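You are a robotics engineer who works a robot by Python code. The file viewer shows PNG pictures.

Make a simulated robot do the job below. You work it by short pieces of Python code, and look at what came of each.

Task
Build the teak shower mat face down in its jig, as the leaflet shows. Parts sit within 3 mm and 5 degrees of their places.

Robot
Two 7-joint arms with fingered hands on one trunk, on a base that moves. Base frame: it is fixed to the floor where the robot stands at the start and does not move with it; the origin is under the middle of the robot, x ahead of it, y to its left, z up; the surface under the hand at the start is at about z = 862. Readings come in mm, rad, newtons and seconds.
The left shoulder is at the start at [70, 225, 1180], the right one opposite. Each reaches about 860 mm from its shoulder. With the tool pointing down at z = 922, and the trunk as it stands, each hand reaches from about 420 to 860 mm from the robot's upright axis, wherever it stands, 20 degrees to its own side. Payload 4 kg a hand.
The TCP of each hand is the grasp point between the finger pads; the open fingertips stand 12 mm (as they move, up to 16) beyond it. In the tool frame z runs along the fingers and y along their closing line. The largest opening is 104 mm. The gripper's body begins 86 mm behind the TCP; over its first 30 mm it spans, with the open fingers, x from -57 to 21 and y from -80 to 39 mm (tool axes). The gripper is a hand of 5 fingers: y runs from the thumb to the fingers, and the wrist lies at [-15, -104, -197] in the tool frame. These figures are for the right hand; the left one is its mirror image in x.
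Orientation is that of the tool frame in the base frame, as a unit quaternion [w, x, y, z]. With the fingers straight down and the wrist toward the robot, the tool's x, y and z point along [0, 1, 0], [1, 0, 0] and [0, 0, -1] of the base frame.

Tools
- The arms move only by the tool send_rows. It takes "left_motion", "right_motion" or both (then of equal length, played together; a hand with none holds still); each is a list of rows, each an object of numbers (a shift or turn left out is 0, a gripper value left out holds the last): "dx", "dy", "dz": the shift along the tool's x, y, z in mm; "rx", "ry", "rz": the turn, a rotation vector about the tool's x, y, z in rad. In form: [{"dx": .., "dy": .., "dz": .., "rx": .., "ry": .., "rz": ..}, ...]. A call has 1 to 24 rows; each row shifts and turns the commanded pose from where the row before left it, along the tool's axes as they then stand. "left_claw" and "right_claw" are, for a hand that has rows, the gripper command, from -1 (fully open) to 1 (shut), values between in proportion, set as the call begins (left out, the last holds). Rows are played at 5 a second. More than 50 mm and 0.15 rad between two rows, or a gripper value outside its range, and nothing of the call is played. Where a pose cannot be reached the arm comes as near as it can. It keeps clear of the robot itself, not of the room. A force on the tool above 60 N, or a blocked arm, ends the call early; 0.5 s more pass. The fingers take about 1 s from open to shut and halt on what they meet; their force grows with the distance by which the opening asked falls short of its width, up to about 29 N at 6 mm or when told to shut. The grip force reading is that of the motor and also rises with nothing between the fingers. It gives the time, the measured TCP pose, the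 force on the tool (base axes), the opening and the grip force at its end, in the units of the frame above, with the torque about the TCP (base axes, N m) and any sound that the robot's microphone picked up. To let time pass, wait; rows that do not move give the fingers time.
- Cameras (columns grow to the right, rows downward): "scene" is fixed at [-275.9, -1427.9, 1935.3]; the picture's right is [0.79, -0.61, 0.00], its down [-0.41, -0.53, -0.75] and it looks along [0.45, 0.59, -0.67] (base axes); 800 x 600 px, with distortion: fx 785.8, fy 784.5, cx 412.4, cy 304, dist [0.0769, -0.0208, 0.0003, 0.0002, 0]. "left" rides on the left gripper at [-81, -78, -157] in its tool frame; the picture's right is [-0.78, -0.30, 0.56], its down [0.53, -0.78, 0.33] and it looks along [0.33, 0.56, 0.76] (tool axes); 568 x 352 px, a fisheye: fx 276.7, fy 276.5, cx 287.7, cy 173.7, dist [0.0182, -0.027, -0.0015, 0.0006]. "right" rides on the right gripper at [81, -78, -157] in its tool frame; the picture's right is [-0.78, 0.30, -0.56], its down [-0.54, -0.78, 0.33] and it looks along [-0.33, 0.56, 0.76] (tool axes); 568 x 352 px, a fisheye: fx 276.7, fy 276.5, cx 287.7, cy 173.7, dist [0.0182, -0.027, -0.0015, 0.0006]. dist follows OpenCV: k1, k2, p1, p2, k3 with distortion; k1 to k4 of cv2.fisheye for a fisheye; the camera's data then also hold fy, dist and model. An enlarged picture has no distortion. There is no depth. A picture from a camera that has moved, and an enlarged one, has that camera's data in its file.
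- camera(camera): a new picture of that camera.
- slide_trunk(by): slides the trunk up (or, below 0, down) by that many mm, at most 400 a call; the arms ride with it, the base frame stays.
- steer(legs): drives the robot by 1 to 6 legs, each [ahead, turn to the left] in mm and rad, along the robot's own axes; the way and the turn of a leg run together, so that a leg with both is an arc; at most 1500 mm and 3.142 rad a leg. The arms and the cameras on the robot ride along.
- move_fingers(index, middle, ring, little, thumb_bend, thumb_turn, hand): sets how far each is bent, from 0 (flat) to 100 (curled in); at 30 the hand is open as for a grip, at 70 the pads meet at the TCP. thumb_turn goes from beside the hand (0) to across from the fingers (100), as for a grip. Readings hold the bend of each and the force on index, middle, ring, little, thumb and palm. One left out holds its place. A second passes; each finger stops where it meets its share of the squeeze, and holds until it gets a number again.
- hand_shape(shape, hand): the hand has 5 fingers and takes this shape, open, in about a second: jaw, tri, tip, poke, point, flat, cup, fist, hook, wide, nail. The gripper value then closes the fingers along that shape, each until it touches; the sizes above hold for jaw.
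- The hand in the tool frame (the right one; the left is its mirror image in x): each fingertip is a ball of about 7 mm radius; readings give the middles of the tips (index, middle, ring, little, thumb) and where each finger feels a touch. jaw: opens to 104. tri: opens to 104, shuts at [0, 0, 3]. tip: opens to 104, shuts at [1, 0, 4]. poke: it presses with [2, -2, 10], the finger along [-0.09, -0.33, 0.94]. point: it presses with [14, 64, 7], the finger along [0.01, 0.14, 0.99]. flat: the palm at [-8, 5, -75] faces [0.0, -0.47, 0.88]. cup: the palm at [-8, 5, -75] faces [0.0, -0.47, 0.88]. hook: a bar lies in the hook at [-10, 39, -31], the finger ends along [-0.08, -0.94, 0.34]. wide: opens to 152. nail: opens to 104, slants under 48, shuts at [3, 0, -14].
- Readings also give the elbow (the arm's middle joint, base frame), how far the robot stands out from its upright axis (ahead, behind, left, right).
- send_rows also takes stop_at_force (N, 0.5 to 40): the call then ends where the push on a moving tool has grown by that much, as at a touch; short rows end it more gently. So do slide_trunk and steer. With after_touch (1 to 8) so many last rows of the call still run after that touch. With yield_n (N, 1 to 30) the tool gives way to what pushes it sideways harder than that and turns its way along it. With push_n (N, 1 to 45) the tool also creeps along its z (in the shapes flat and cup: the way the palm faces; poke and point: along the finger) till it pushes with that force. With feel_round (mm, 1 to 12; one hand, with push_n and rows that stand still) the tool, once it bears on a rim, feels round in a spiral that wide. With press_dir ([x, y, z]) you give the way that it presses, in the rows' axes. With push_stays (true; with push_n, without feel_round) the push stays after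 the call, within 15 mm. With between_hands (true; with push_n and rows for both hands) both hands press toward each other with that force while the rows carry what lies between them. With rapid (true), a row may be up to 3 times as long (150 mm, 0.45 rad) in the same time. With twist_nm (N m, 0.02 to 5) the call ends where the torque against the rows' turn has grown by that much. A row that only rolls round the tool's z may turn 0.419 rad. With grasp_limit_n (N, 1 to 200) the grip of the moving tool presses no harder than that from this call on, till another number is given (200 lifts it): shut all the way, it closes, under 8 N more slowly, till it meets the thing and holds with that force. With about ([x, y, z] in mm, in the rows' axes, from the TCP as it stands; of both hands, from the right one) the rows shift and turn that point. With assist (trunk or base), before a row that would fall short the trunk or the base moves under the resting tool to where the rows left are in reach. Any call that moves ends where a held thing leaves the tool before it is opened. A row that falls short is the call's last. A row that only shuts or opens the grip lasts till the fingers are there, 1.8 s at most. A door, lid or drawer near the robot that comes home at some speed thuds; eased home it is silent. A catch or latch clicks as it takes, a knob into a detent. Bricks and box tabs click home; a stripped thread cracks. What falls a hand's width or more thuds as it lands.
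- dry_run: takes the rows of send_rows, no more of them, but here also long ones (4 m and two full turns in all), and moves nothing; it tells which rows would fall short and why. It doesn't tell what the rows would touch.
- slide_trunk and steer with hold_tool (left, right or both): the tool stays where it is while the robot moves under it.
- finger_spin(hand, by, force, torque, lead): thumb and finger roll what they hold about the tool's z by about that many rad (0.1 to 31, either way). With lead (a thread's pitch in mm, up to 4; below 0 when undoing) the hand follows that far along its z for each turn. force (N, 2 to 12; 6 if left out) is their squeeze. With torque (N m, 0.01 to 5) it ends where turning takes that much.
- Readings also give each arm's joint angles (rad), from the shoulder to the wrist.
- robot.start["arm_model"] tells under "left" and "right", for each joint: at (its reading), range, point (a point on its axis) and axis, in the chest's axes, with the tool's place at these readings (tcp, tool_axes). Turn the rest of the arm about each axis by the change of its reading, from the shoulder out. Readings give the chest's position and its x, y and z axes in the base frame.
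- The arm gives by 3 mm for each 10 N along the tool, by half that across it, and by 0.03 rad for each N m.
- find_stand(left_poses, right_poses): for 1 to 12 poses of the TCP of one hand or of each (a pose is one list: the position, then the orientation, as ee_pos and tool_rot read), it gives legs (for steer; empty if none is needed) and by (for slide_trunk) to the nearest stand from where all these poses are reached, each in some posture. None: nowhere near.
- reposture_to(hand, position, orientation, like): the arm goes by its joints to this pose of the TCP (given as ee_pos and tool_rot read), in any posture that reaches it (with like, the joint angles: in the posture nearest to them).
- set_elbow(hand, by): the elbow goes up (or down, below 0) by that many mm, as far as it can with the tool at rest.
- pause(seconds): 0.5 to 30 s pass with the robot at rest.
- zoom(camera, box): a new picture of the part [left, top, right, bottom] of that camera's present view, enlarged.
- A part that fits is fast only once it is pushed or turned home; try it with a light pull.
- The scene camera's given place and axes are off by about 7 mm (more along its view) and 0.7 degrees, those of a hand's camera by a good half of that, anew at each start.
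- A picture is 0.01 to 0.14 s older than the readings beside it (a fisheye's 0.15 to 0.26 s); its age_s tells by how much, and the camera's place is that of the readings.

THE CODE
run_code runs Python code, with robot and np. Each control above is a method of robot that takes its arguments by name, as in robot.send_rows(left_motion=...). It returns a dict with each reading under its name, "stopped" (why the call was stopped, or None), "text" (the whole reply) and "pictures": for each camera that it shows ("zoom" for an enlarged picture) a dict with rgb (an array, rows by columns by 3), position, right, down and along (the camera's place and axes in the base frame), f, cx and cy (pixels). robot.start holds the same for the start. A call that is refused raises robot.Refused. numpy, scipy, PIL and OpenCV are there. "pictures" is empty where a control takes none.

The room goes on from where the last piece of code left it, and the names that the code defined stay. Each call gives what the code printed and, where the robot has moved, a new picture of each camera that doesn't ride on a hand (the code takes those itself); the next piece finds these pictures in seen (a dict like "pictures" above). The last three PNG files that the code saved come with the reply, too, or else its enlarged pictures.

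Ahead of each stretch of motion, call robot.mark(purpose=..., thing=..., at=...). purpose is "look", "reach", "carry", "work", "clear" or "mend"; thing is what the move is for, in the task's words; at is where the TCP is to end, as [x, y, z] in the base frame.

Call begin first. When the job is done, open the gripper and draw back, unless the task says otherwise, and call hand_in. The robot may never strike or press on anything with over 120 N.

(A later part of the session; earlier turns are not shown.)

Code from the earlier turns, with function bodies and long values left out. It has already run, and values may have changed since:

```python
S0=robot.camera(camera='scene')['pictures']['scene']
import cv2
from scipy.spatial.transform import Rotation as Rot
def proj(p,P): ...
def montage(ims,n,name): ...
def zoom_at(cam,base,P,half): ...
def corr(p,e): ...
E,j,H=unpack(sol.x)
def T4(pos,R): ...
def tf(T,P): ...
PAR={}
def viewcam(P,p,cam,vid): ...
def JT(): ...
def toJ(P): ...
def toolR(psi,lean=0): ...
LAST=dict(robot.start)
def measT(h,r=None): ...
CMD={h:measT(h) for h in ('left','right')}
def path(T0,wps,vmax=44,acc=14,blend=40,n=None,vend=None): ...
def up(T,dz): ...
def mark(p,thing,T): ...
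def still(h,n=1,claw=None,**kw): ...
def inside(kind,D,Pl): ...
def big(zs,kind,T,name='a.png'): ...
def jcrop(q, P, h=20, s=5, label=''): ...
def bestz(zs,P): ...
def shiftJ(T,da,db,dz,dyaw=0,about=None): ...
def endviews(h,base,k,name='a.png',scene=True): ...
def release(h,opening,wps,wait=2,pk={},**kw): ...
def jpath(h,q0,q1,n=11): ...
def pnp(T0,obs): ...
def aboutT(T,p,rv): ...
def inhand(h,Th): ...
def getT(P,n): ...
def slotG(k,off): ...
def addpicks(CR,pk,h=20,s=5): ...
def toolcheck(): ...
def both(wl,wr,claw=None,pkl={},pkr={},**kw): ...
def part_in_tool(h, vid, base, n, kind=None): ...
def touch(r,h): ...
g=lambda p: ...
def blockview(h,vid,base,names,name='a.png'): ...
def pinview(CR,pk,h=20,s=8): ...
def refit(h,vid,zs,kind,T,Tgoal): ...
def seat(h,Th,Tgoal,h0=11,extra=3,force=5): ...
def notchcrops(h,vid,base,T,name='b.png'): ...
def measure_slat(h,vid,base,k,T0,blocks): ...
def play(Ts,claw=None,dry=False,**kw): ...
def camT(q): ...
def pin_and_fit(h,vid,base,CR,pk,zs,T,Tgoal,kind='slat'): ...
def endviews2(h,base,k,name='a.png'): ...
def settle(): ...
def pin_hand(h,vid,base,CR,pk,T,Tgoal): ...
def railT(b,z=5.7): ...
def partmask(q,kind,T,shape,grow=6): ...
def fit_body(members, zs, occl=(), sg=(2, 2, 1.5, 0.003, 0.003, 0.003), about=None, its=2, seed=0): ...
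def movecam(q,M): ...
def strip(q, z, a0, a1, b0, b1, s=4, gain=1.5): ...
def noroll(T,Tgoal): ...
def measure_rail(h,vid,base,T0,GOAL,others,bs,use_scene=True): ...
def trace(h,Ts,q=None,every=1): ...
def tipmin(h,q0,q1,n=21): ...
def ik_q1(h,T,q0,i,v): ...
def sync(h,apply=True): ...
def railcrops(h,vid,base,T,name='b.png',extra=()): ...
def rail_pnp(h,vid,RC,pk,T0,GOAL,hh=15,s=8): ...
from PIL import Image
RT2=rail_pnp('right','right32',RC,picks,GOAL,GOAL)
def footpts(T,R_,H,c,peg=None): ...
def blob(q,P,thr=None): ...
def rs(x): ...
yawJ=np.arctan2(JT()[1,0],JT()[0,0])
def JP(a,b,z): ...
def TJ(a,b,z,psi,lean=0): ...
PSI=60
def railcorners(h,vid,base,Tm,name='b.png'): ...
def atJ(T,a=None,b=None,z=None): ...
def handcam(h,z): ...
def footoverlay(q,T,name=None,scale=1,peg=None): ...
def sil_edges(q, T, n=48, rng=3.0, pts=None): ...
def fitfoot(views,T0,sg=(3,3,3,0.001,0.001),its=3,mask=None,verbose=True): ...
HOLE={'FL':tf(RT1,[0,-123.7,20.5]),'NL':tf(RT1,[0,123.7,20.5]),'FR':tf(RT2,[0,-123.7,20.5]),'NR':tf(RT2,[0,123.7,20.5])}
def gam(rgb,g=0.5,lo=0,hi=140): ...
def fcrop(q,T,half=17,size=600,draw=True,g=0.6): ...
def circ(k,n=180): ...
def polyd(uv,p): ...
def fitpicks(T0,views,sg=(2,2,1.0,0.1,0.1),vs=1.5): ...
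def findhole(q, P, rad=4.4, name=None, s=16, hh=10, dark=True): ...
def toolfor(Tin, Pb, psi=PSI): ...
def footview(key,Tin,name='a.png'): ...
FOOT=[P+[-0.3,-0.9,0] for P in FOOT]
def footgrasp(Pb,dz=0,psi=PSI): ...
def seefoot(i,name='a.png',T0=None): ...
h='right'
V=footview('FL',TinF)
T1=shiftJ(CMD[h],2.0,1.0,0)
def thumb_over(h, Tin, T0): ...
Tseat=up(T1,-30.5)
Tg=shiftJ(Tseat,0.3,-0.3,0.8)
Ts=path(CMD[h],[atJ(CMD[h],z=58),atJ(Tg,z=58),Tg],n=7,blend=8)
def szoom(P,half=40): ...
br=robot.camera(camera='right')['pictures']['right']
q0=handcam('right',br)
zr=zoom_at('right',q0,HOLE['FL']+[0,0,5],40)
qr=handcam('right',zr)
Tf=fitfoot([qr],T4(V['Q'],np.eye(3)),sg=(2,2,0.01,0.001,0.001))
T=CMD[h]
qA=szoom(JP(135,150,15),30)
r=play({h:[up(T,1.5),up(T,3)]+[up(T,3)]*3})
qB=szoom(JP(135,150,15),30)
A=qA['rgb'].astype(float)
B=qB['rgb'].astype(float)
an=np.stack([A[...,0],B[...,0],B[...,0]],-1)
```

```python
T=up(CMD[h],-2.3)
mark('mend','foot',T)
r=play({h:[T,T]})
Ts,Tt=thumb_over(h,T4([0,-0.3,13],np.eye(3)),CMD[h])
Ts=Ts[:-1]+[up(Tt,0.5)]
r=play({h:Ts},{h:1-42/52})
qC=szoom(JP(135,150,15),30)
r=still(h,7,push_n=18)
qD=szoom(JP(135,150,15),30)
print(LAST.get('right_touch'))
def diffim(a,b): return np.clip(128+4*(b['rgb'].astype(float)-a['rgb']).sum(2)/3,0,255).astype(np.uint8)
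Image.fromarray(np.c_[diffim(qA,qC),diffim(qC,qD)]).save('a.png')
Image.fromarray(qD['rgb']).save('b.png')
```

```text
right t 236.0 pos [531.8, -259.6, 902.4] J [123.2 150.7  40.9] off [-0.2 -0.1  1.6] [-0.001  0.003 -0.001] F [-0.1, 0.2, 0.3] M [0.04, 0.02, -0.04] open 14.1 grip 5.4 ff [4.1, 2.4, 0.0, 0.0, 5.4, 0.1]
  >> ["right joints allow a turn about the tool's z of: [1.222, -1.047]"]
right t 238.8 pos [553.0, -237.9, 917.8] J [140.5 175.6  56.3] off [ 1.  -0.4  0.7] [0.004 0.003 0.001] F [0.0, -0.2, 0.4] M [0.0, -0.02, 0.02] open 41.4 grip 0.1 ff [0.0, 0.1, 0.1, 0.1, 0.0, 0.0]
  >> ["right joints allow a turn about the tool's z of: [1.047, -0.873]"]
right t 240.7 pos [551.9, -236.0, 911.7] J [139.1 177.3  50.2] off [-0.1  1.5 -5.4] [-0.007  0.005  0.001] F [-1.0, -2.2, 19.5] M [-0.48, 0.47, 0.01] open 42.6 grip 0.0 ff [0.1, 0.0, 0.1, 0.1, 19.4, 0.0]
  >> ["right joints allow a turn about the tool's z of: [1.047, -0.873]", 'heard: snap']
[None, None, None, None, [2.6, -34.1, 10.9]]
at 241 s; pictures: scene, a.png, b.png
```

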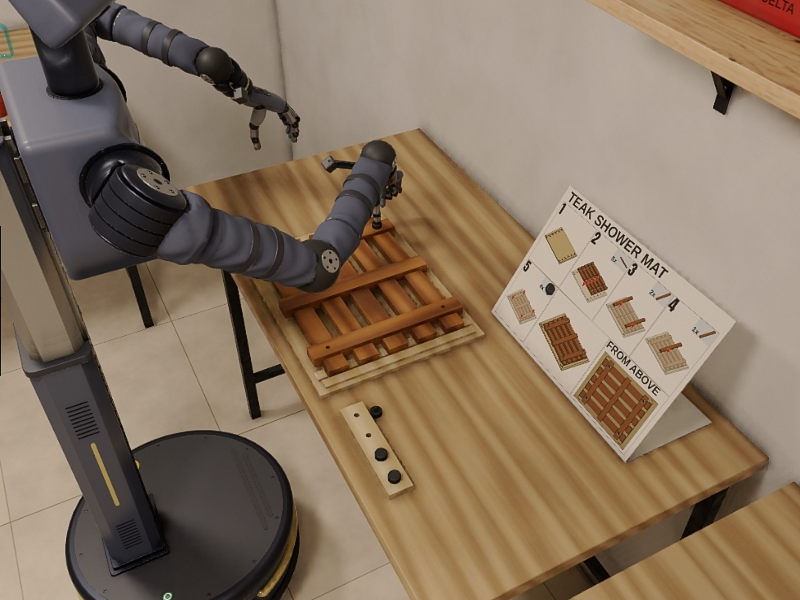

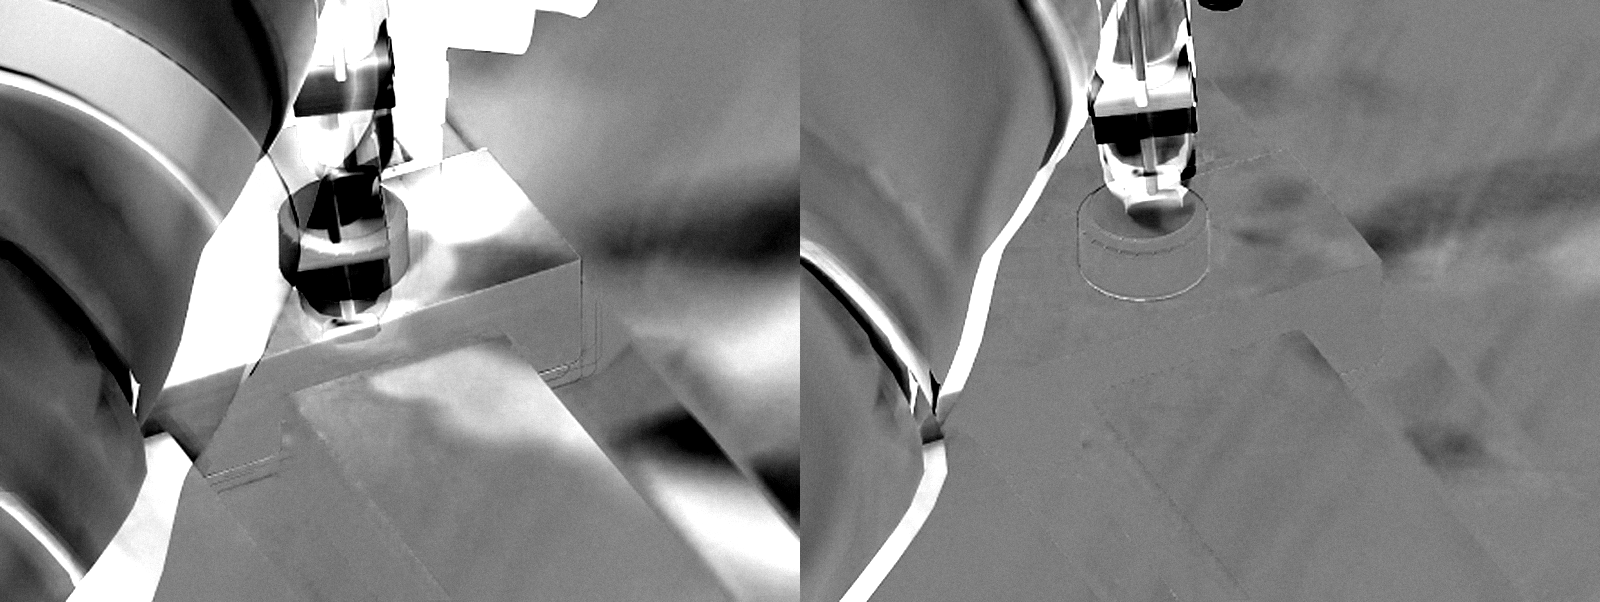

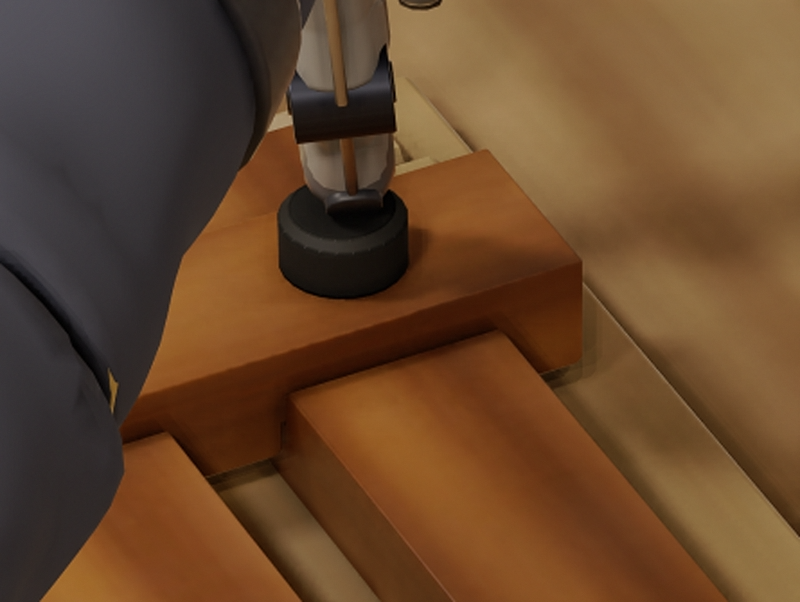

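```python
CMD[h]=up(CMD[h],-17); sync(h); print(toJ(CMD[h][:3,3]))
R=toolR(yawJ+np.radians(PSI))
Pr=tf(RT2,[0,0,20.5])
Tp=T4(Pr+[0,0,12+5]-R@[1.5,-31,0],R)
T0=CMD[h]
Ts=path(T0,[atJ(T0,z=85),atJ(Tp,z=80),Tp],vmax=44,blend=30); print(len(Ts))
mark('reach','end rail',Tp)
r=play({h:Ts})
qA=szoom(JP(100,-150,15),45)
mark('work','end rail',up(Tp,-5))
r=still(h,10,push_n=42)
qB=szoom(JP(100,-150,15),45)
print(LAST.get('right_touch'),LAST['right_fingertips'])
Image.fromarray(diffim(qA,qB)).save('a.png')
```

```text
sync right [0.72  0.296 0.616]
[140.187 176.191  39.199]
13
right t 243.6 pos [382.6, -514.1, 906.1] J [  17.9 -124.9   44.6] off [ 0.6 -1.9  0.9] [-0.003 -0.003  0.004] F [-0.7, -0.9, 0.0] M [-0.02, 0.01, -0.03] open 41.0 grip 0.1 ff [0.0, 0.1, 0.0, 0.0, 0.0, 0.0]
  >> ["right joints allow a turn about the tool's z of: [2.269, -2.967]"]
right t 245.8 pos [383.2, -512.0, 900.8] J [  18.2 -122.7   39.3] off [ 1.2  0.2 -4.4] [-0.03   0.004 -0.005] F [-0.8, -1.1, 41.8] M [-0.99, 1.01, -0.02] open 42.2 grip 0.0 ff [0.1, 0.1, 0.1, 0.0, 41.7, 0.0]
  >> ["right joints allow a turn about the tool's z of: [2.443, -2.967]"]
[None, None, None, None, [3.2, -33.2, 12.1]] [[9.0, 27.8, 4.3], [-7.5, 28.0, 4.4], [-25.5, -7.8, -56.6], [-36.2, -9.3, -61.8], [0.3, -30.4, 2.4]]
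at 246 s; pictures: scene, a.png
```

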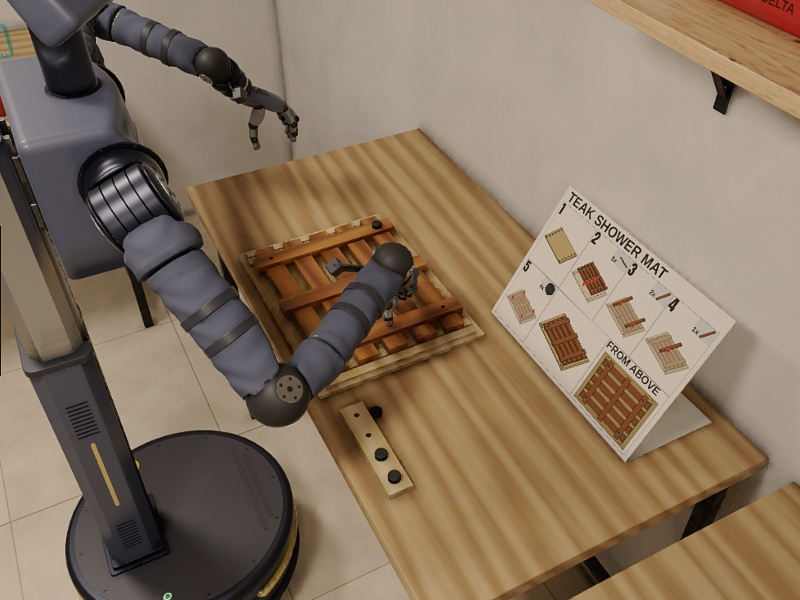

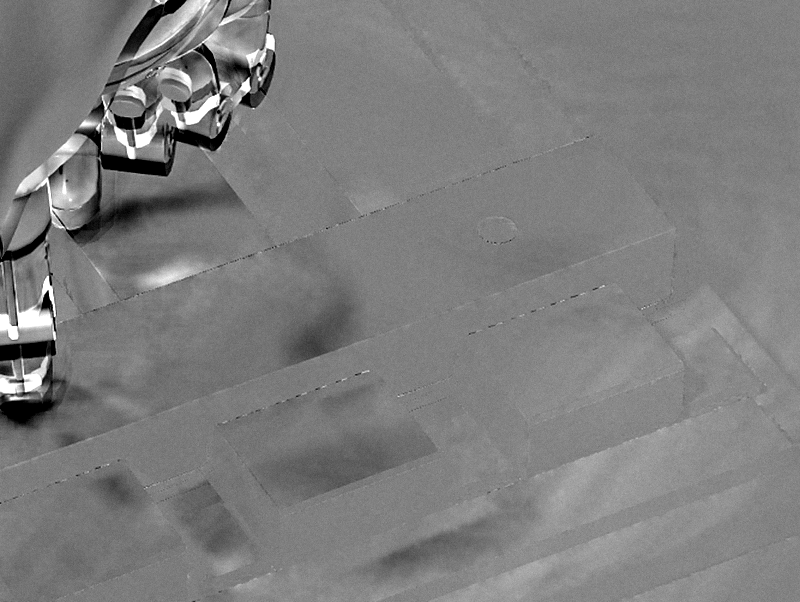

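```python
CMD[h]=up(CMD[h],-28); sync(h); print(toJ(CMD[h][:3,3]))
T0=CMD[h]
HF=footgrasp(FOOT[2]+[0.3,-0.5,0],33)
Ts=path(T0,[atJ(T0,z=100),up(HF,50),HF],vmax=42,blend=45); Ts=Ts+[Ts[-1]]; print(len(Ts))
trace(h,Ts,every=4)
mark('reach','foot',footgrasp(FOOT[2]))
r=play({h:Ts})
Tf,pin=seefoot(2)
print(LAST['right_joint angles'])
```

```text
sync right [ 0.317 -0.249  1.739]
[  17.349 -123.338   17.448]
15
[ 0.34  0.78 -0.53  1.82  1.17 -1.13 -0.56] 0.0 [-294. -369.  198.]
[ 0.27  1.   -0.35  1.99  1.37 -1.2  -0.54] 0.0 [-323. -418.  248.]
[-0.47  1.08  0.43  1.93  1.67 -1.27 -0.99] 0.0 [-441. -438.  281.]
[-0.58  0.96  0.59  1.72  1.69 -1.38 -1.32] 0.0 [-476. -419.  261.]
[-0.58  0.96  0.58  1.71  1.68 -1.37 -1.33] 0.0 [-476. -418.  259.]
right t 249.1 pos [183.1, -764.5, 910.2] J [-137.7 -404.7   48.7] off [-0.6 -1.8  1.2] [0.    0.    0.004] F [-0.6, 0.4, -0.2] M [0.01, 0.02, 0.01] open 40.9 grip 0.0 ff [0.1, 0.0, 0.0, 0.0, 0.1, 0.0]
  >> ["right joints allow a turn about the tool's z of: [5.934, -2.269]"]
foot fit [-0.568 -0.918 -0.001 -0.     0.   ] median res 0.09
foot in tool [ 1.111  0.908 47.201] tips [[9.0, 27.8, 4.3], [-7.5, 28.0, 4.4], [-25.5, -7.8, -56.6], [-36.2, -9.3, -61.8], [-0.2, -29.0, 3.9]]
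[-0.656, 0.997, 0.597, 1.723, 1.735, -1.319, -1.34]
at 249 s; pictures: scene, a.png
```

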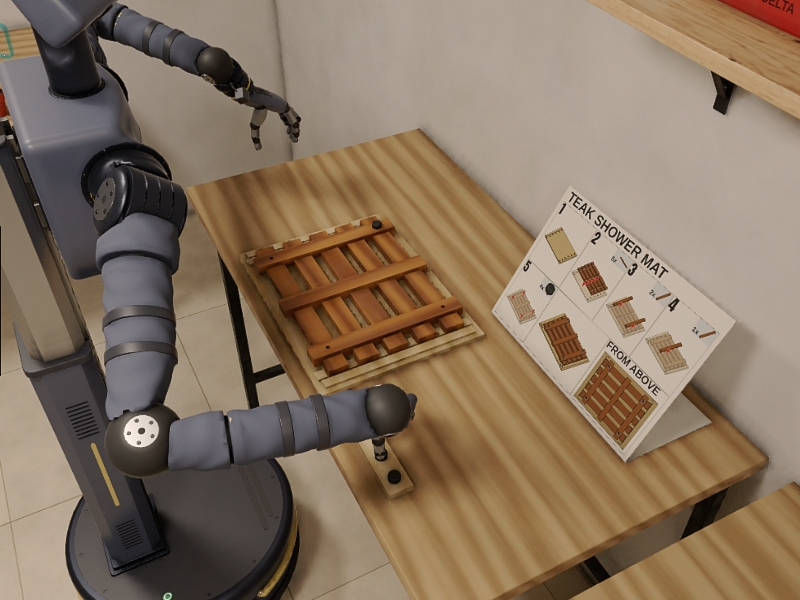

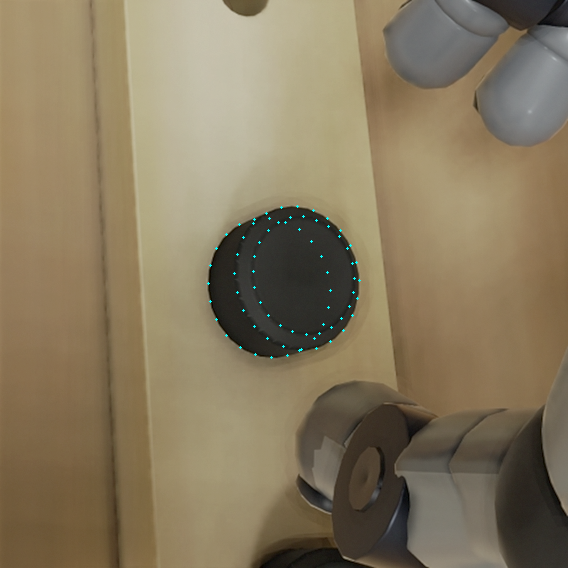

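```python
G0=CMD[h]@T4(pin-[-0.3,-0.2,13.1],np.eye(3))
r=play({h:path(CMD[h],[G0],n=5)},{h:1-36/52})
Tf,pin=seefoot(2,T0=Tf)
if np.abs(pin[:2]).max()<1.5 and abs(pin[2]-13.2)<1.0 and r['right_contact_force'][2]<3.5:
    r=still(h,9,claw=1)
    print(LAST['right_fingertips'],LAST.get('right_touch'))
    br=robot.camera(camera='right')['pictures']['right']; q0=handcam('right',br)
    z=zoom_at('right',q0,tf(measT(h),[0,0,8]),40); qr=handcam('right',z)
    a,Ma=fcrop(qr,Tf); Image.fromarray(a).save('b.png')
```

```text
right t 250.2 pos [183.3, -762.3, 876.1] J [-137.8 -402.5   14.6] off [ 0.  -1.4  1.2] [0.    0.    0.004] F [-0.1, 0.0, 2.2] M [0.02, -0.01, 0.02] open 35.5 grip 0.1 ff [1.7, 0.0, 0.0, 0.0, 0.8, 0.0]
  >> ["right joints allow a turn about the tool's z of: [5.934, -2.269]"]
foot fit [-1.954 -0.177 -0.001  0.     0.   ] median res 0.22
foot in tool [ 1.274 -2.295 13.102] tips [[9.2, 25.1, 4.3], [-8.0, 24.8, 3.4], [-25.5, -7.8, -56.6], [-36.2, -9.3, -61.8], [-0.4, -25.8, 3.1]]
at 250 s; pictures: scene, a.png
```

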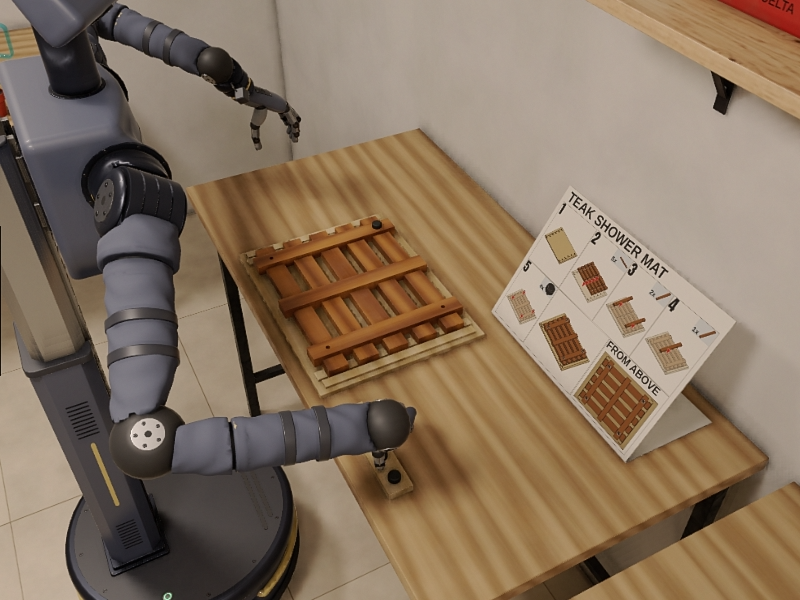

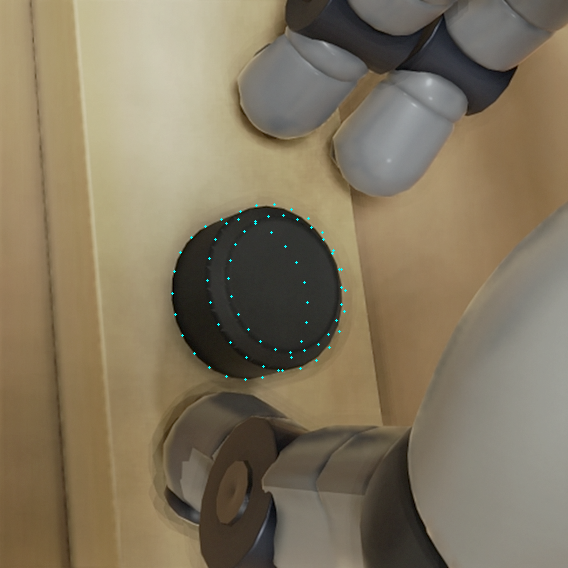

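```python
Tf,pin=seefoot(2,T0=Tf)
d=np.clip(pin[:2]-[-0.3,-0.2],-1.2,1.2)
G1=up(CMD[h]@T4([d[0]*0.6,d[1]*0.6,0],np.eye(3)),0.6)
r=play({h:[G1]*9},{h:1})
print(LAST['right_fingertips'],LAST.get('right_touch'))
br=robot.camera(camera='right')['pictures']['right']; q0=handcam('right',br)
z=zoom_at('right',q0,tf(measT(h),[0,0,8]),40); qr=handcam('right',z)
a,Ma=fcrop(qr,Tf); Image.fromarray(a).save('b.png')
```

```text
foot fit [ 0.001 -0.002 -0.001  0.     0.   ] median res 0.20
foot in tool [ 1.272 -2.296 13.102] tips [[9.2, 25.1, 4.3], [-8.0, 24.8, 3.4], [-25.5, -7.8, -56.6], [-36.2, -9.3, -61.8], [-0.4, -25.8, 3.1]]
right t 252.3 pos [181.9, -763.3, 876.9] J [-139.  -403.7   15.4] off [-0.4 -2.3  1.4] [0.    0.    0.004] F [0.0, -0.2, 1.0] M [0.03, 0.02, 0.0] open 14.3 grip 5.7 ff [3.0, 2.8, 0.0, 0.0, 5.8, 0.0]
  >> ["right joints allow a turn about the tool's z of: [5.934, -2.269]"]
[[8.2, 12.4, 4.4], [-8.3, 13.7, 3.7], [-25.0, -6.9, -63.4], [-36.6, -8.0, -67.8], [-0.1, -17.2, 3.0]] [[5.3, 8.1, 4.1], [-7.4, 9.7, 4.1], None, None, [-0.4, -11.8, 3.0]]
at 252 s; pictures: scene, a.png, b.png
```

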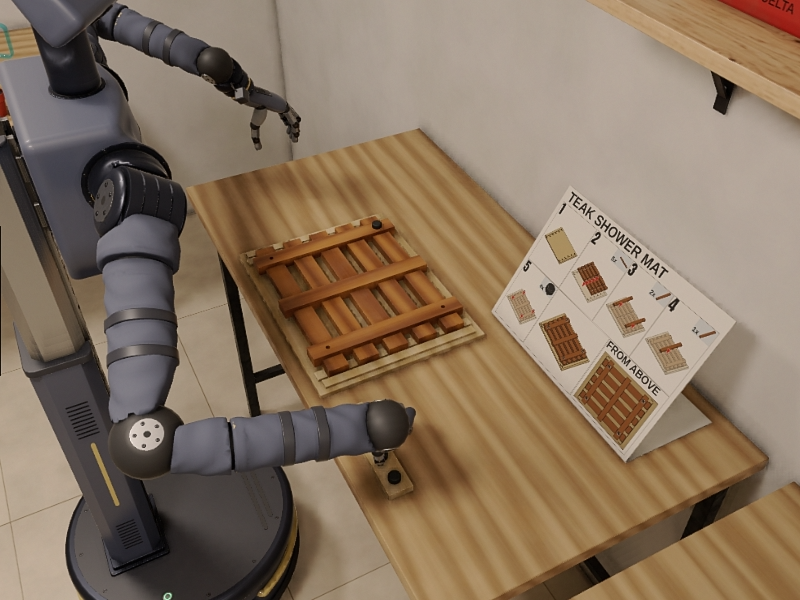

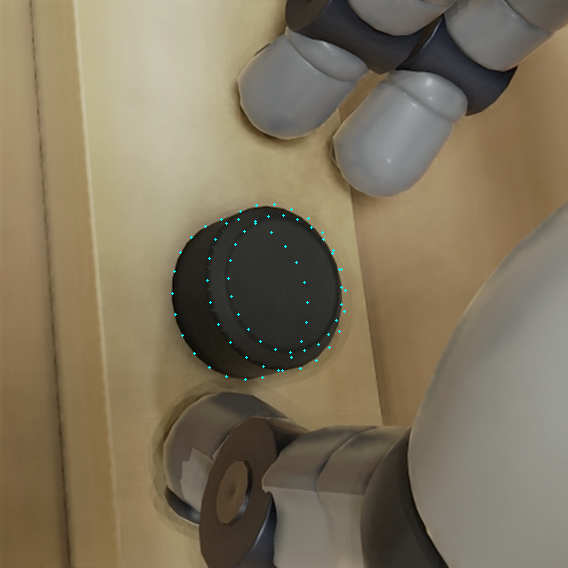

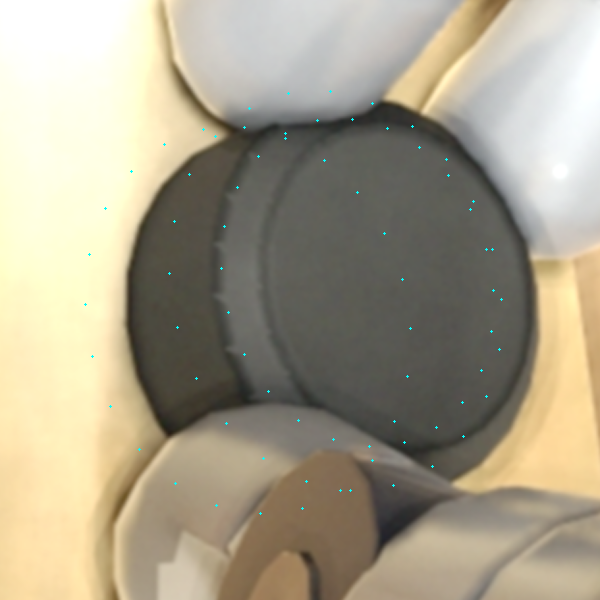

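```python
TinF=T4([-1.6,-0.3,13.5],np.diag([1,-1,-1.]))@T4([0,0,0],Rot.from_rotvec([0.004,-0.008,0]).as_matrix())
def carryfoot(key):
    R0=CMD[h]; TH=toolfor(TinF,HOLE[key]+[0,0,31])
    Ts=[up(R0,d) for d in (4,11,20)]+path(up(R0,20),[atJ(R0,z=90),up(TH,20),TH],vmax=44,acc=20,vend=14,blend=35); Ts=Ts+[Ts[-1]]*2
    mark('carry','foot',toolfor(TinF,HOLE[key])); r=play({h:Ts}); print(len(Ts),LAST['right_fingertips']); return r
r=carryfoot('FR')
V=footview('FR',TinF)
```

```text
right t 256.1 pos [481.2, -554.2, 933.7] J [ 121.8 -148.2   72.2] off [-0.8 -0.2  1.2] [-0.001  0.001  0.005] F [0.8, 0.0, -0.5] M [-0.03, -0.04, 0.02] open 13.7 grip 8.1 ff [3.2, 4.5, 0.0, 0.2, 7.3, 0.1]
  >> ["right joints allow a turn about the tool's z of: [2.793, -2.269]"]
18 [[9.1, 10.6, 4.3], [-8.3, 13.7, 3.7], [-24.8, -3.6, -65.8], [-36.9, -5.9, -69.6], [-0.6, -16.0, 3.4]]
hole r 4.5 score 0.25 shift [0.   0.47]
hole r 4.3 score 0.30 shift [0.   0.28]
hole J [ 123.895 -148.515   26.499] scene [ 123.895 -148.702   26.499] foot J [ 123.119 -149.301   58.72 ] axis [0.001 0.001 1.   ]
at 256 s; pictures: scene, a.png, b.png
```

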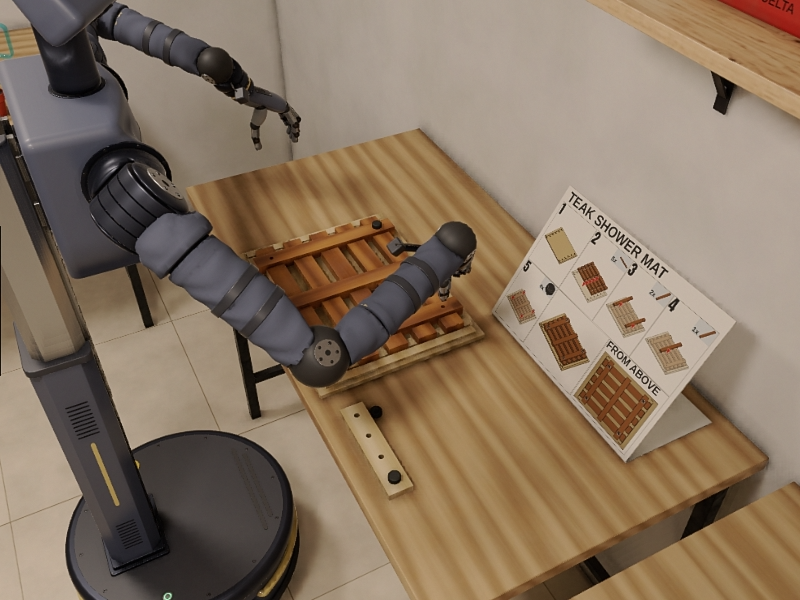

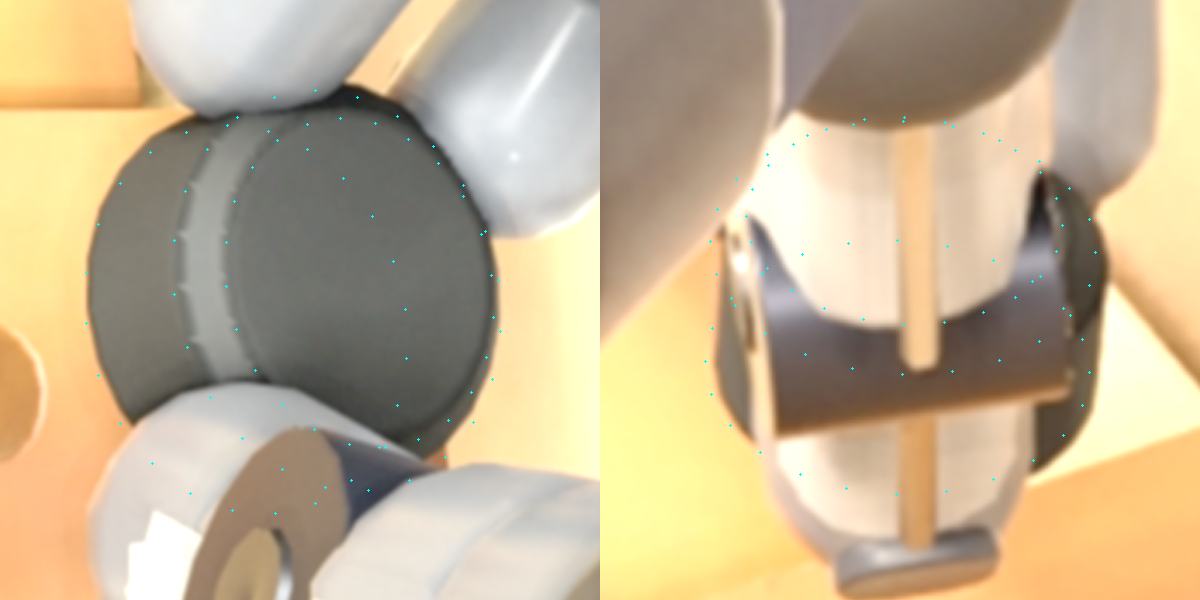

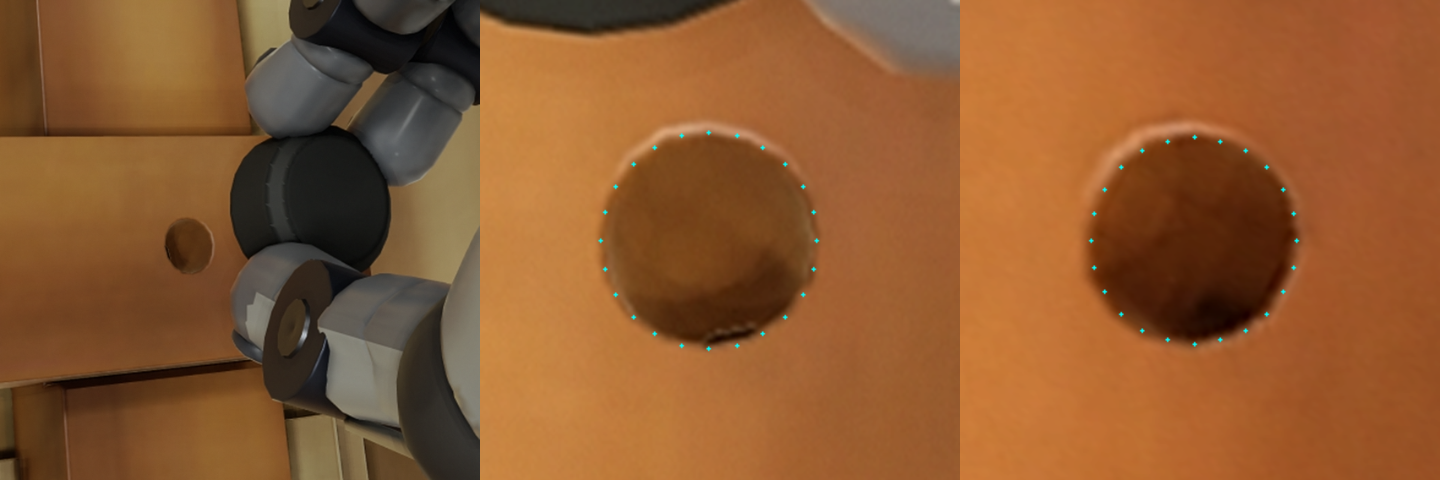

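```python
def insertfoot(key,da,db,dz):
    T1=shiftJ(CMD[h],da,db,0)
    Ts=[up(T1,-d) for d in np.array([5,10,15,19,23,27,30.5])*dz/30.5]
    r=play({h:Ts+[Ts[-1]]},stop_at_force=6)
    print(toJ((measT(h)@TinF)[:3,3]),LAST[h+'_fingertips'],LAST.get(h+'_touch'))
    br=robot.camera(camera=h)['pictures'][h]; q0=handcam(h,br)
    zr=zoom_at(h,q0,HOLE[key]+[0,0,5],40); qr=handcam(h,zr)
    montage([fcrop(qr,measT(h)@TinF,22)[0],fcrop(szoom(HOLE[key],30),T4(HOLE[key],np.eye(3)),22)[0]],2,'a.png'); return r
r=insertfoot('FR',0.6,0.5,32.0)
```

```text
right t 258.2 pos [481.9, -554.4, 911.6] J [ 122.5 -148.3   50.1] off [-0.8 -0.8 -0. ] [0.001 0.001 0.005] F [0.0, -0.3, 1.8] M [-0.02, -0.01, -0.01] open 13.9 grip 7.6 ff [4.1, 3.6, 0.1, 0.0, 7.4, 0.0]
STOPPED: stopped in row 7 (right hand): the force on the tool changed by as much as was asked; the commanded pose now lies on the row's line, as far along as the tool got
  >> ["right joints allow a turn about the tool's z of: [2.967, -2.269]", "stopped in row 7 (right hand): the force on the tool changed by as much as was asked; the commanded pose now lies on the row's line, as far along as the tool got"]
[ 123.847 -149.356   36.618] [[9.1, 10.6, 4.3], [-9.6, 12.7, 3.0], [-24.8, -3.6, -65.8], [-36.9, -5.9, -69.6], [-0.1, -16.8, 3.1]] [[6.3, 6.7, 3.8], [-5.8, 9.1, 3.4], None, None, [0.3, -11.7, 3.1]]
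at 258 s; pictures: scene, a.png
```

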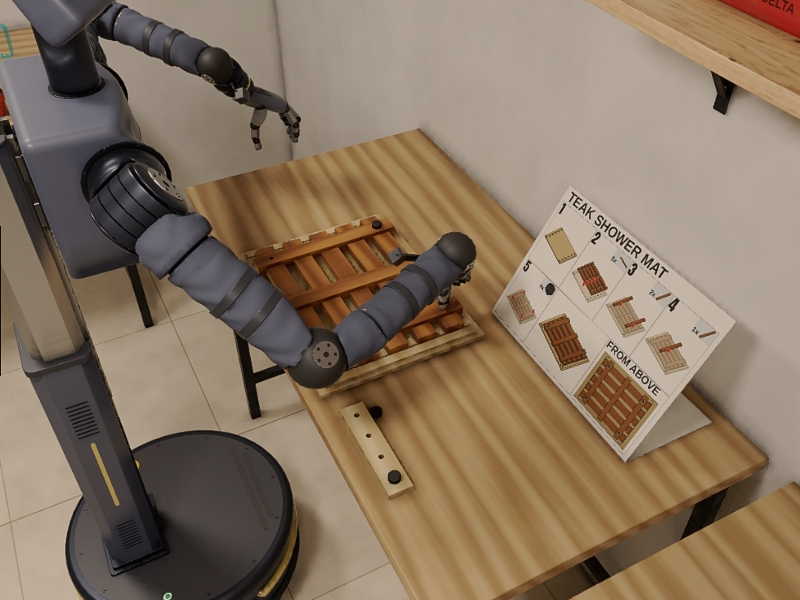

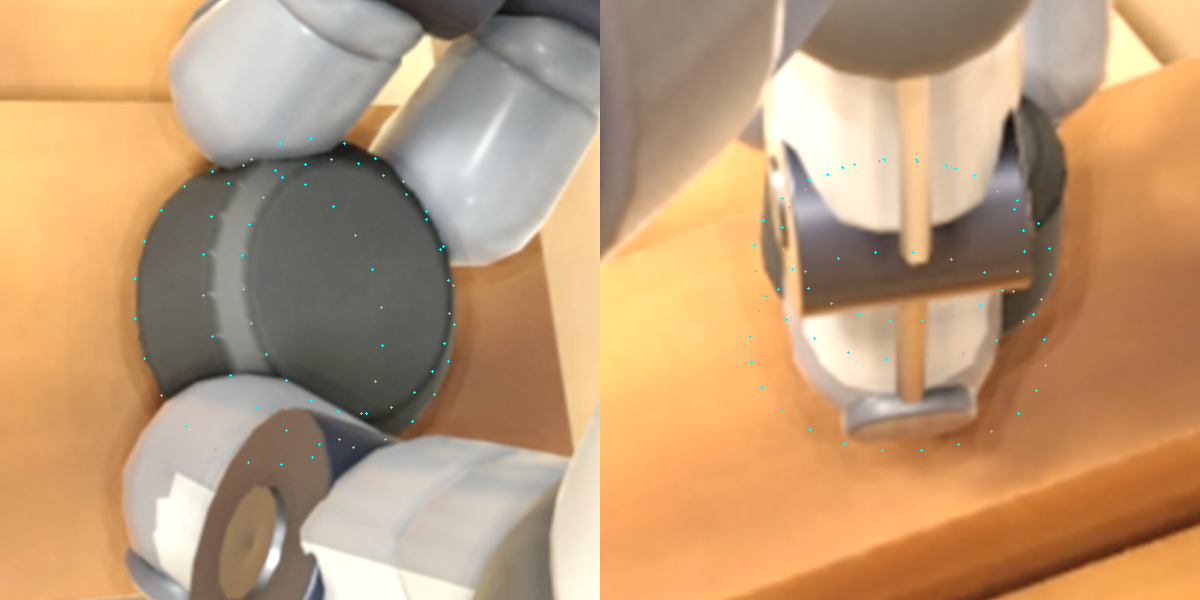

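```python
br=robot.camera(camera=h)['pictures'][h]; q0=handcam(h,br)
qr=handcam(h,zoom_at(h,q0,HOLE['FR']+[0,0,12],40)); qs=szoom(HOLE['FR'],30)
Tf0=measT(h)@TinF
a,Ma=fcrop(qr,Tf0,17); b,Mb=fcrop(qs,Tf0,17)
montage([a,b],2,'a.png')
# rail edges in the hand's view, to tie it to the rail
montage([jcrop(handcam(h,zoom_at(h,q0,P,40)),P,10,16,n) for n,P in (('corner+',tf(RT2,[18,-159.3,20.5])),('edge+',tf(RT2,[18,-90,20.5])),('edge-',tf(RT2,[-18,-90,20.5])),('hole N',HOLE['NR']))],4,'b.png')
```

```text
at 258 s; pictures: a.png, b.png
```

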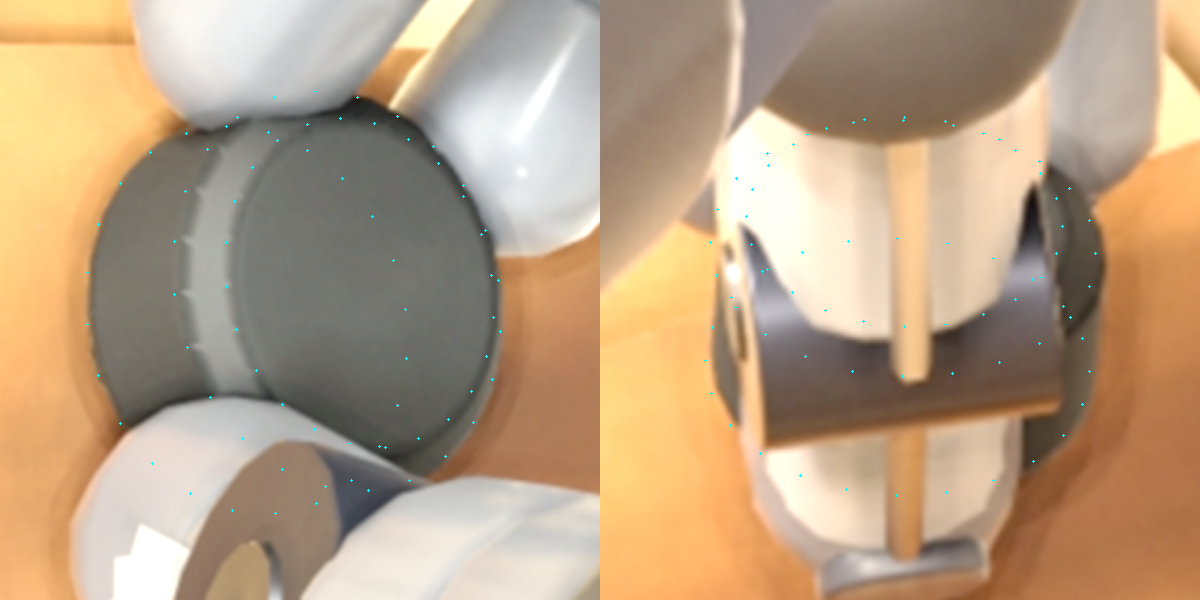

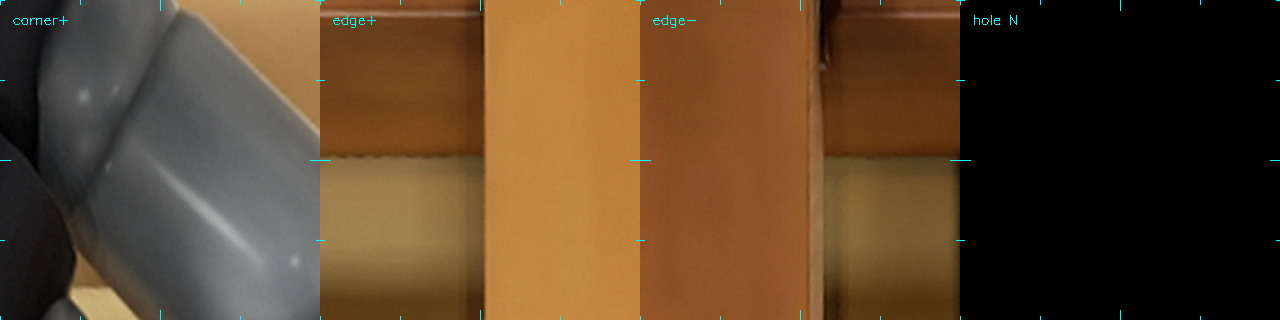

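```python
pkr={0:[(90,290),(93,245),(112,195),(145,155),(185,131),(102,385),(120,425)],1:[(188,270),(192,215),(205,175),(225,140),(188,310),(197,350),(213,388)],2:[(237,270),(240,215),(262,165),(243,330),(268,385),(420,443),(465,402)],'s':[(357,98),(390,108),(425,138),(465,190),(492,245),(499,300),(494,370),(470,425),(435,468)]}
pks={'s':[(450,164),(475,180),(498,225),(505,265),(500,350),(490,400),(465,440),(428,475),(116,290),(112,350),(120,395),(138,428)],1:[(468,333),(490,305),(502,275)],2:[(452,215),(458,245)]}
Tf1,x=fitpicks(Tf0,[(qr,Ma,pkr),(qs,Mb,pks)],sg=(2,2,0.5,0.1,0.1))
fitpicks(Tf0,[(qr,Ma,pkr)],sg=(2,2,0.5,0.1,0.1))
T2=Tf1.copy(); T2[:3,3]+=x[5:8]
print('axis J',JT()[:3,:3].T@Tf1[:3,2]); print('tip hand view',toJ(tf(Tf1,[0,0,-10.5])),'hole',toJ(V['Q'])); print('tip scene view',toJ(tf(T2,[0,0,-10.5])),'hole',toJ(V['Qs']))
an=np.linspace(0,2*np.pi,40); ci=np.c_[np.cos(an),np.sin(an),0*an]
a,Ma2=fcrop(qr,Tf1,17,900,g=0.8)
for P,col in ((V['Q']+4.4*ci,(255,0,0)),(tf(Tf1,4.1*ci+[0,0,-9]),(0,255,0)),(tf(Tf1,2.6*ci+[0,0,-10.5]),(0,0,255))):
    for p in proj(qr,P)@Ma2[:,:2].T+Ma2[:,2]: cv2.circle(a,(int(round(p[0])),int(round(p[1]))),1,col,-1)
Image.fromarray(a).save('a.png')
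```

```text
x [ 0.037 -0.076 -0.049 -0.002 -0.043  0.246 -0.09  -0.012] sd [0.232 0.241 0.394 0.01  0.007] rms 0.22
x [ 0.197 -0.017  0.065 -0.005 -0.056] sd [0.234 0.243 0.396 0.011 0.009] rms 0.11
axis J [ 0.037 -0.024  0.999]
tip hand view [ 123.459 -149.022   26.08 ] hole [ 123.895 -148.515   26.499]
tip scene view [ 123.717 -149.071   26.068] hole [ 123.895 -148.702   26.499]
at 258 s; pictures: a.png
```

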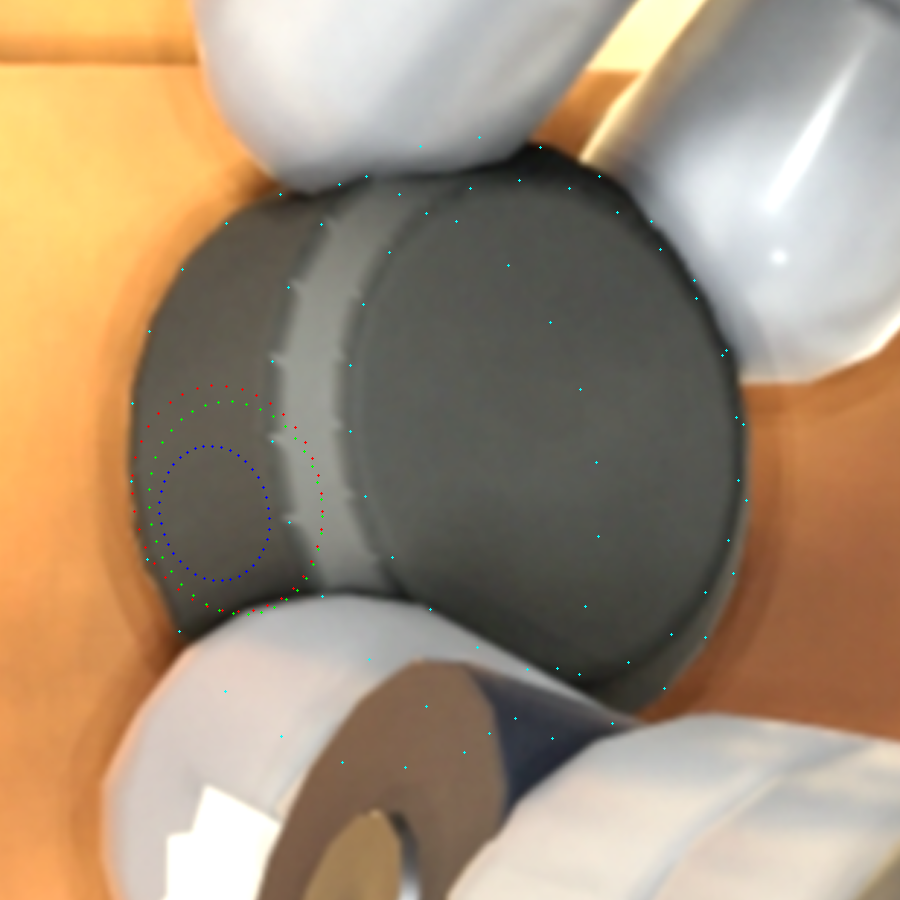

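```python
Tfit=Tf0@T4([0.1,-0.05,0],Rot.from_rotvec([-0.004,-0.055,0]).as_matrix())
TinF=np.linalg.inv(measT(h))@Tfit
ax=Tfit[:3,2]; v=np.cross(ax,[0,0,1]); Rc=Rot.from_rotvec(v).as_matrix(); c=Tfit[:3,3]
T1=T4(c-Rc@c,Rc)@CMD[h]; T1=shiftJ(T1,0.4,0.55,0)
Ts=[up(T1,1.0),up(T1,1.0)]+[up(T1,-d) for d in (1.5,4,7,10,10)]
r=play({h:Ts},stop_at_force=6)
print(toJ((measT(h)@TinF)[:3,3]),LAST[h+'_fingertips'],LAST.get(h+'_touch'))
br=robot.camera(camera=h)['pictures'][h]; q0=handcam(h,br)
qr=handcam(h,zoom_at(h,q0,HOLE['FR']+[0,0,5],40))
montage([fcrop(qr,measT(h)@TinF,22)[0],fcrop(szoom(HOLE['FR'],30),T4(V['Qs'],np.eye(3)),22)[0]],2,'a.png')
```

```text
right t 259.7 pos [482.2, -553.8, 902.9] J [ 122.7 -147.7   41.4] off [-0.4 -1.2  1.4] [0.002 0.002 0.007] F [-1.1, -1.2, 5.2] M [0.05, 0.03, 0.01] open 13.9 grip 7.7 ff [7.5, 3.8, 0.0, 0.0, 8.9, 0.1]
  >> ["right joints allow a turn about the tool's z of: [2.967, -2.269]"]
[ 124.594 -149.028   28.026] [[9.1, 10.6, 4.3], [-8.0, 15.0, 3.7], [-24.8, -3.6, -65.8], [-36.9, -5.9, -69.6], [-0.1, -16.8, 3.1]] [[9.3, 8.9, 8.4], [-6.5, 9.0, 3.4], None, None, [-0.3, -11.8, 3.2]]
at 260 s; pictures: scene, a.png
```

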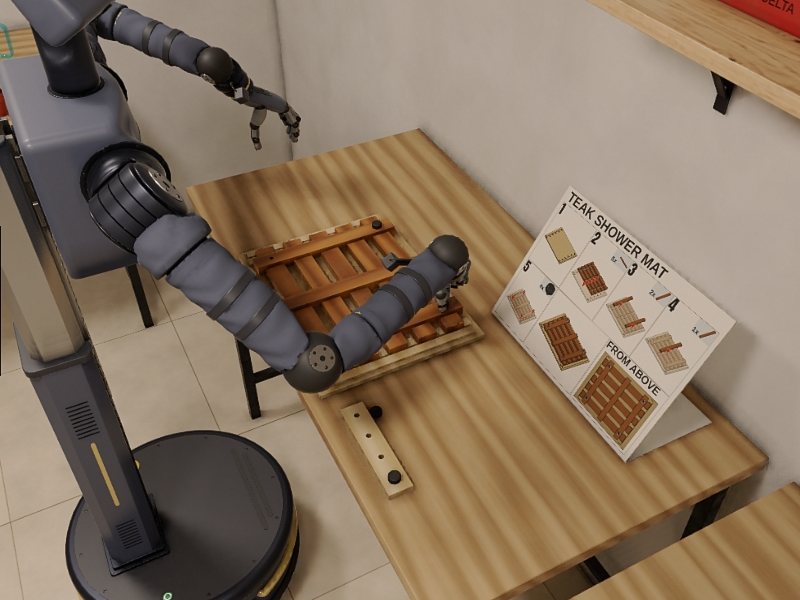

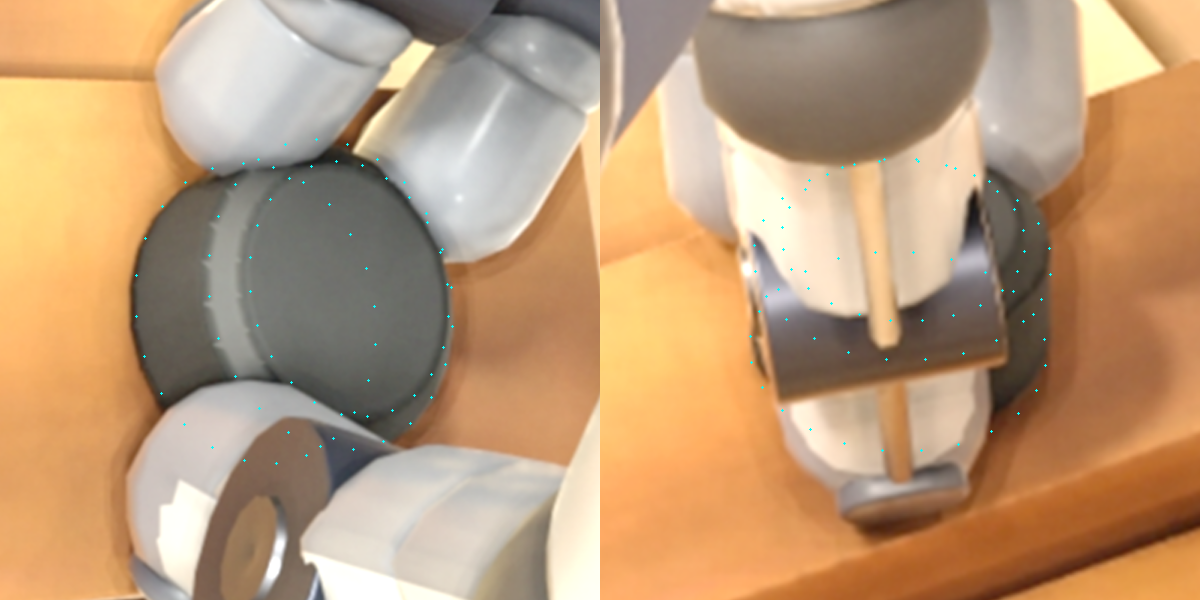

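```python
def pressfoot(h,key,psi=PSI):
    sx=1 if h=='right' else -1
    T0=CMD[h]; off=T0[:3,3]-measT(h)[:3,3]; off[2]=0
    R=toolR(yawJ+np.radians(psi)); Pf=(measT(h)@TinF)[:3,3]
    Tt=T4(np.r_[Pf[:2],HOLE[key][2]+11+12.5+5]+off*0.5-R@[sx*1.5,-30.5,0],R)
    Ts=[up(T0,0.8),up(T0,1.2)]+path(up(T0,1.2),[T4(np.r_[T0[:2,3],Tt[2,3]+2],T0[:3,:3]),up(Tt,2),Tt],n=5,blend=8)
    mark('work','foot',up(Tt,-5))
    play({h:Ts},{h:1-42/52})
    qa=szoom(HOLE[key],30)
    r=still(h,7,push_n=18); print(LAST.get(h+'_touch'))
    montage([fcrop(q,T4(HOLE[key],np.eye(3)),22)[0] for q in (qa,szoom(HOLE[key],30))],2,'a.png')
    CMD[h]=up(CMD[h],-16); sync(h); return r
r=pressfoot(h,'FR')
```

```text
right t 262.9 pos [503.5, -532.4, 914.3] J [ 140.2 -123.1   52.8] off [-1.1 -0.1 -2.2] [-0.007 -0.002  0.005] F [1.0, 0.6, -0.1] M [0.0, -0.01, 0.0] open 42.5 grip 0.0 ff [0.1, 0.0, 0.1, 0.0, 0.0, 0.0]
  >> ["right joints allow a turn about the tool's z of: [2.967, -1.396]"]
right t 264.8 pos [504.4, -532.0, 911.9] J [ 141.  -122.5   50.4] off [-0.2  0.3 -4.6] [-0.013  0.007  0.004] F [-0.4, -0.5, 16.0] M [-0.41, 0.39, 0.0] open 41.6 grip 0.1 ff [0.1, 0.0, 0.0, 0.1, 16.5, 0.0]
  >> ["right joints allow a turn about the tool's z of: [3.665, -1.396]", 'heard: snap']
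[None, None, None, None, [4.1, -32.8, 12.1]]
sync right [-0.549 -0.755  1.269]
at 265 s; pictures: scene, a.png
```

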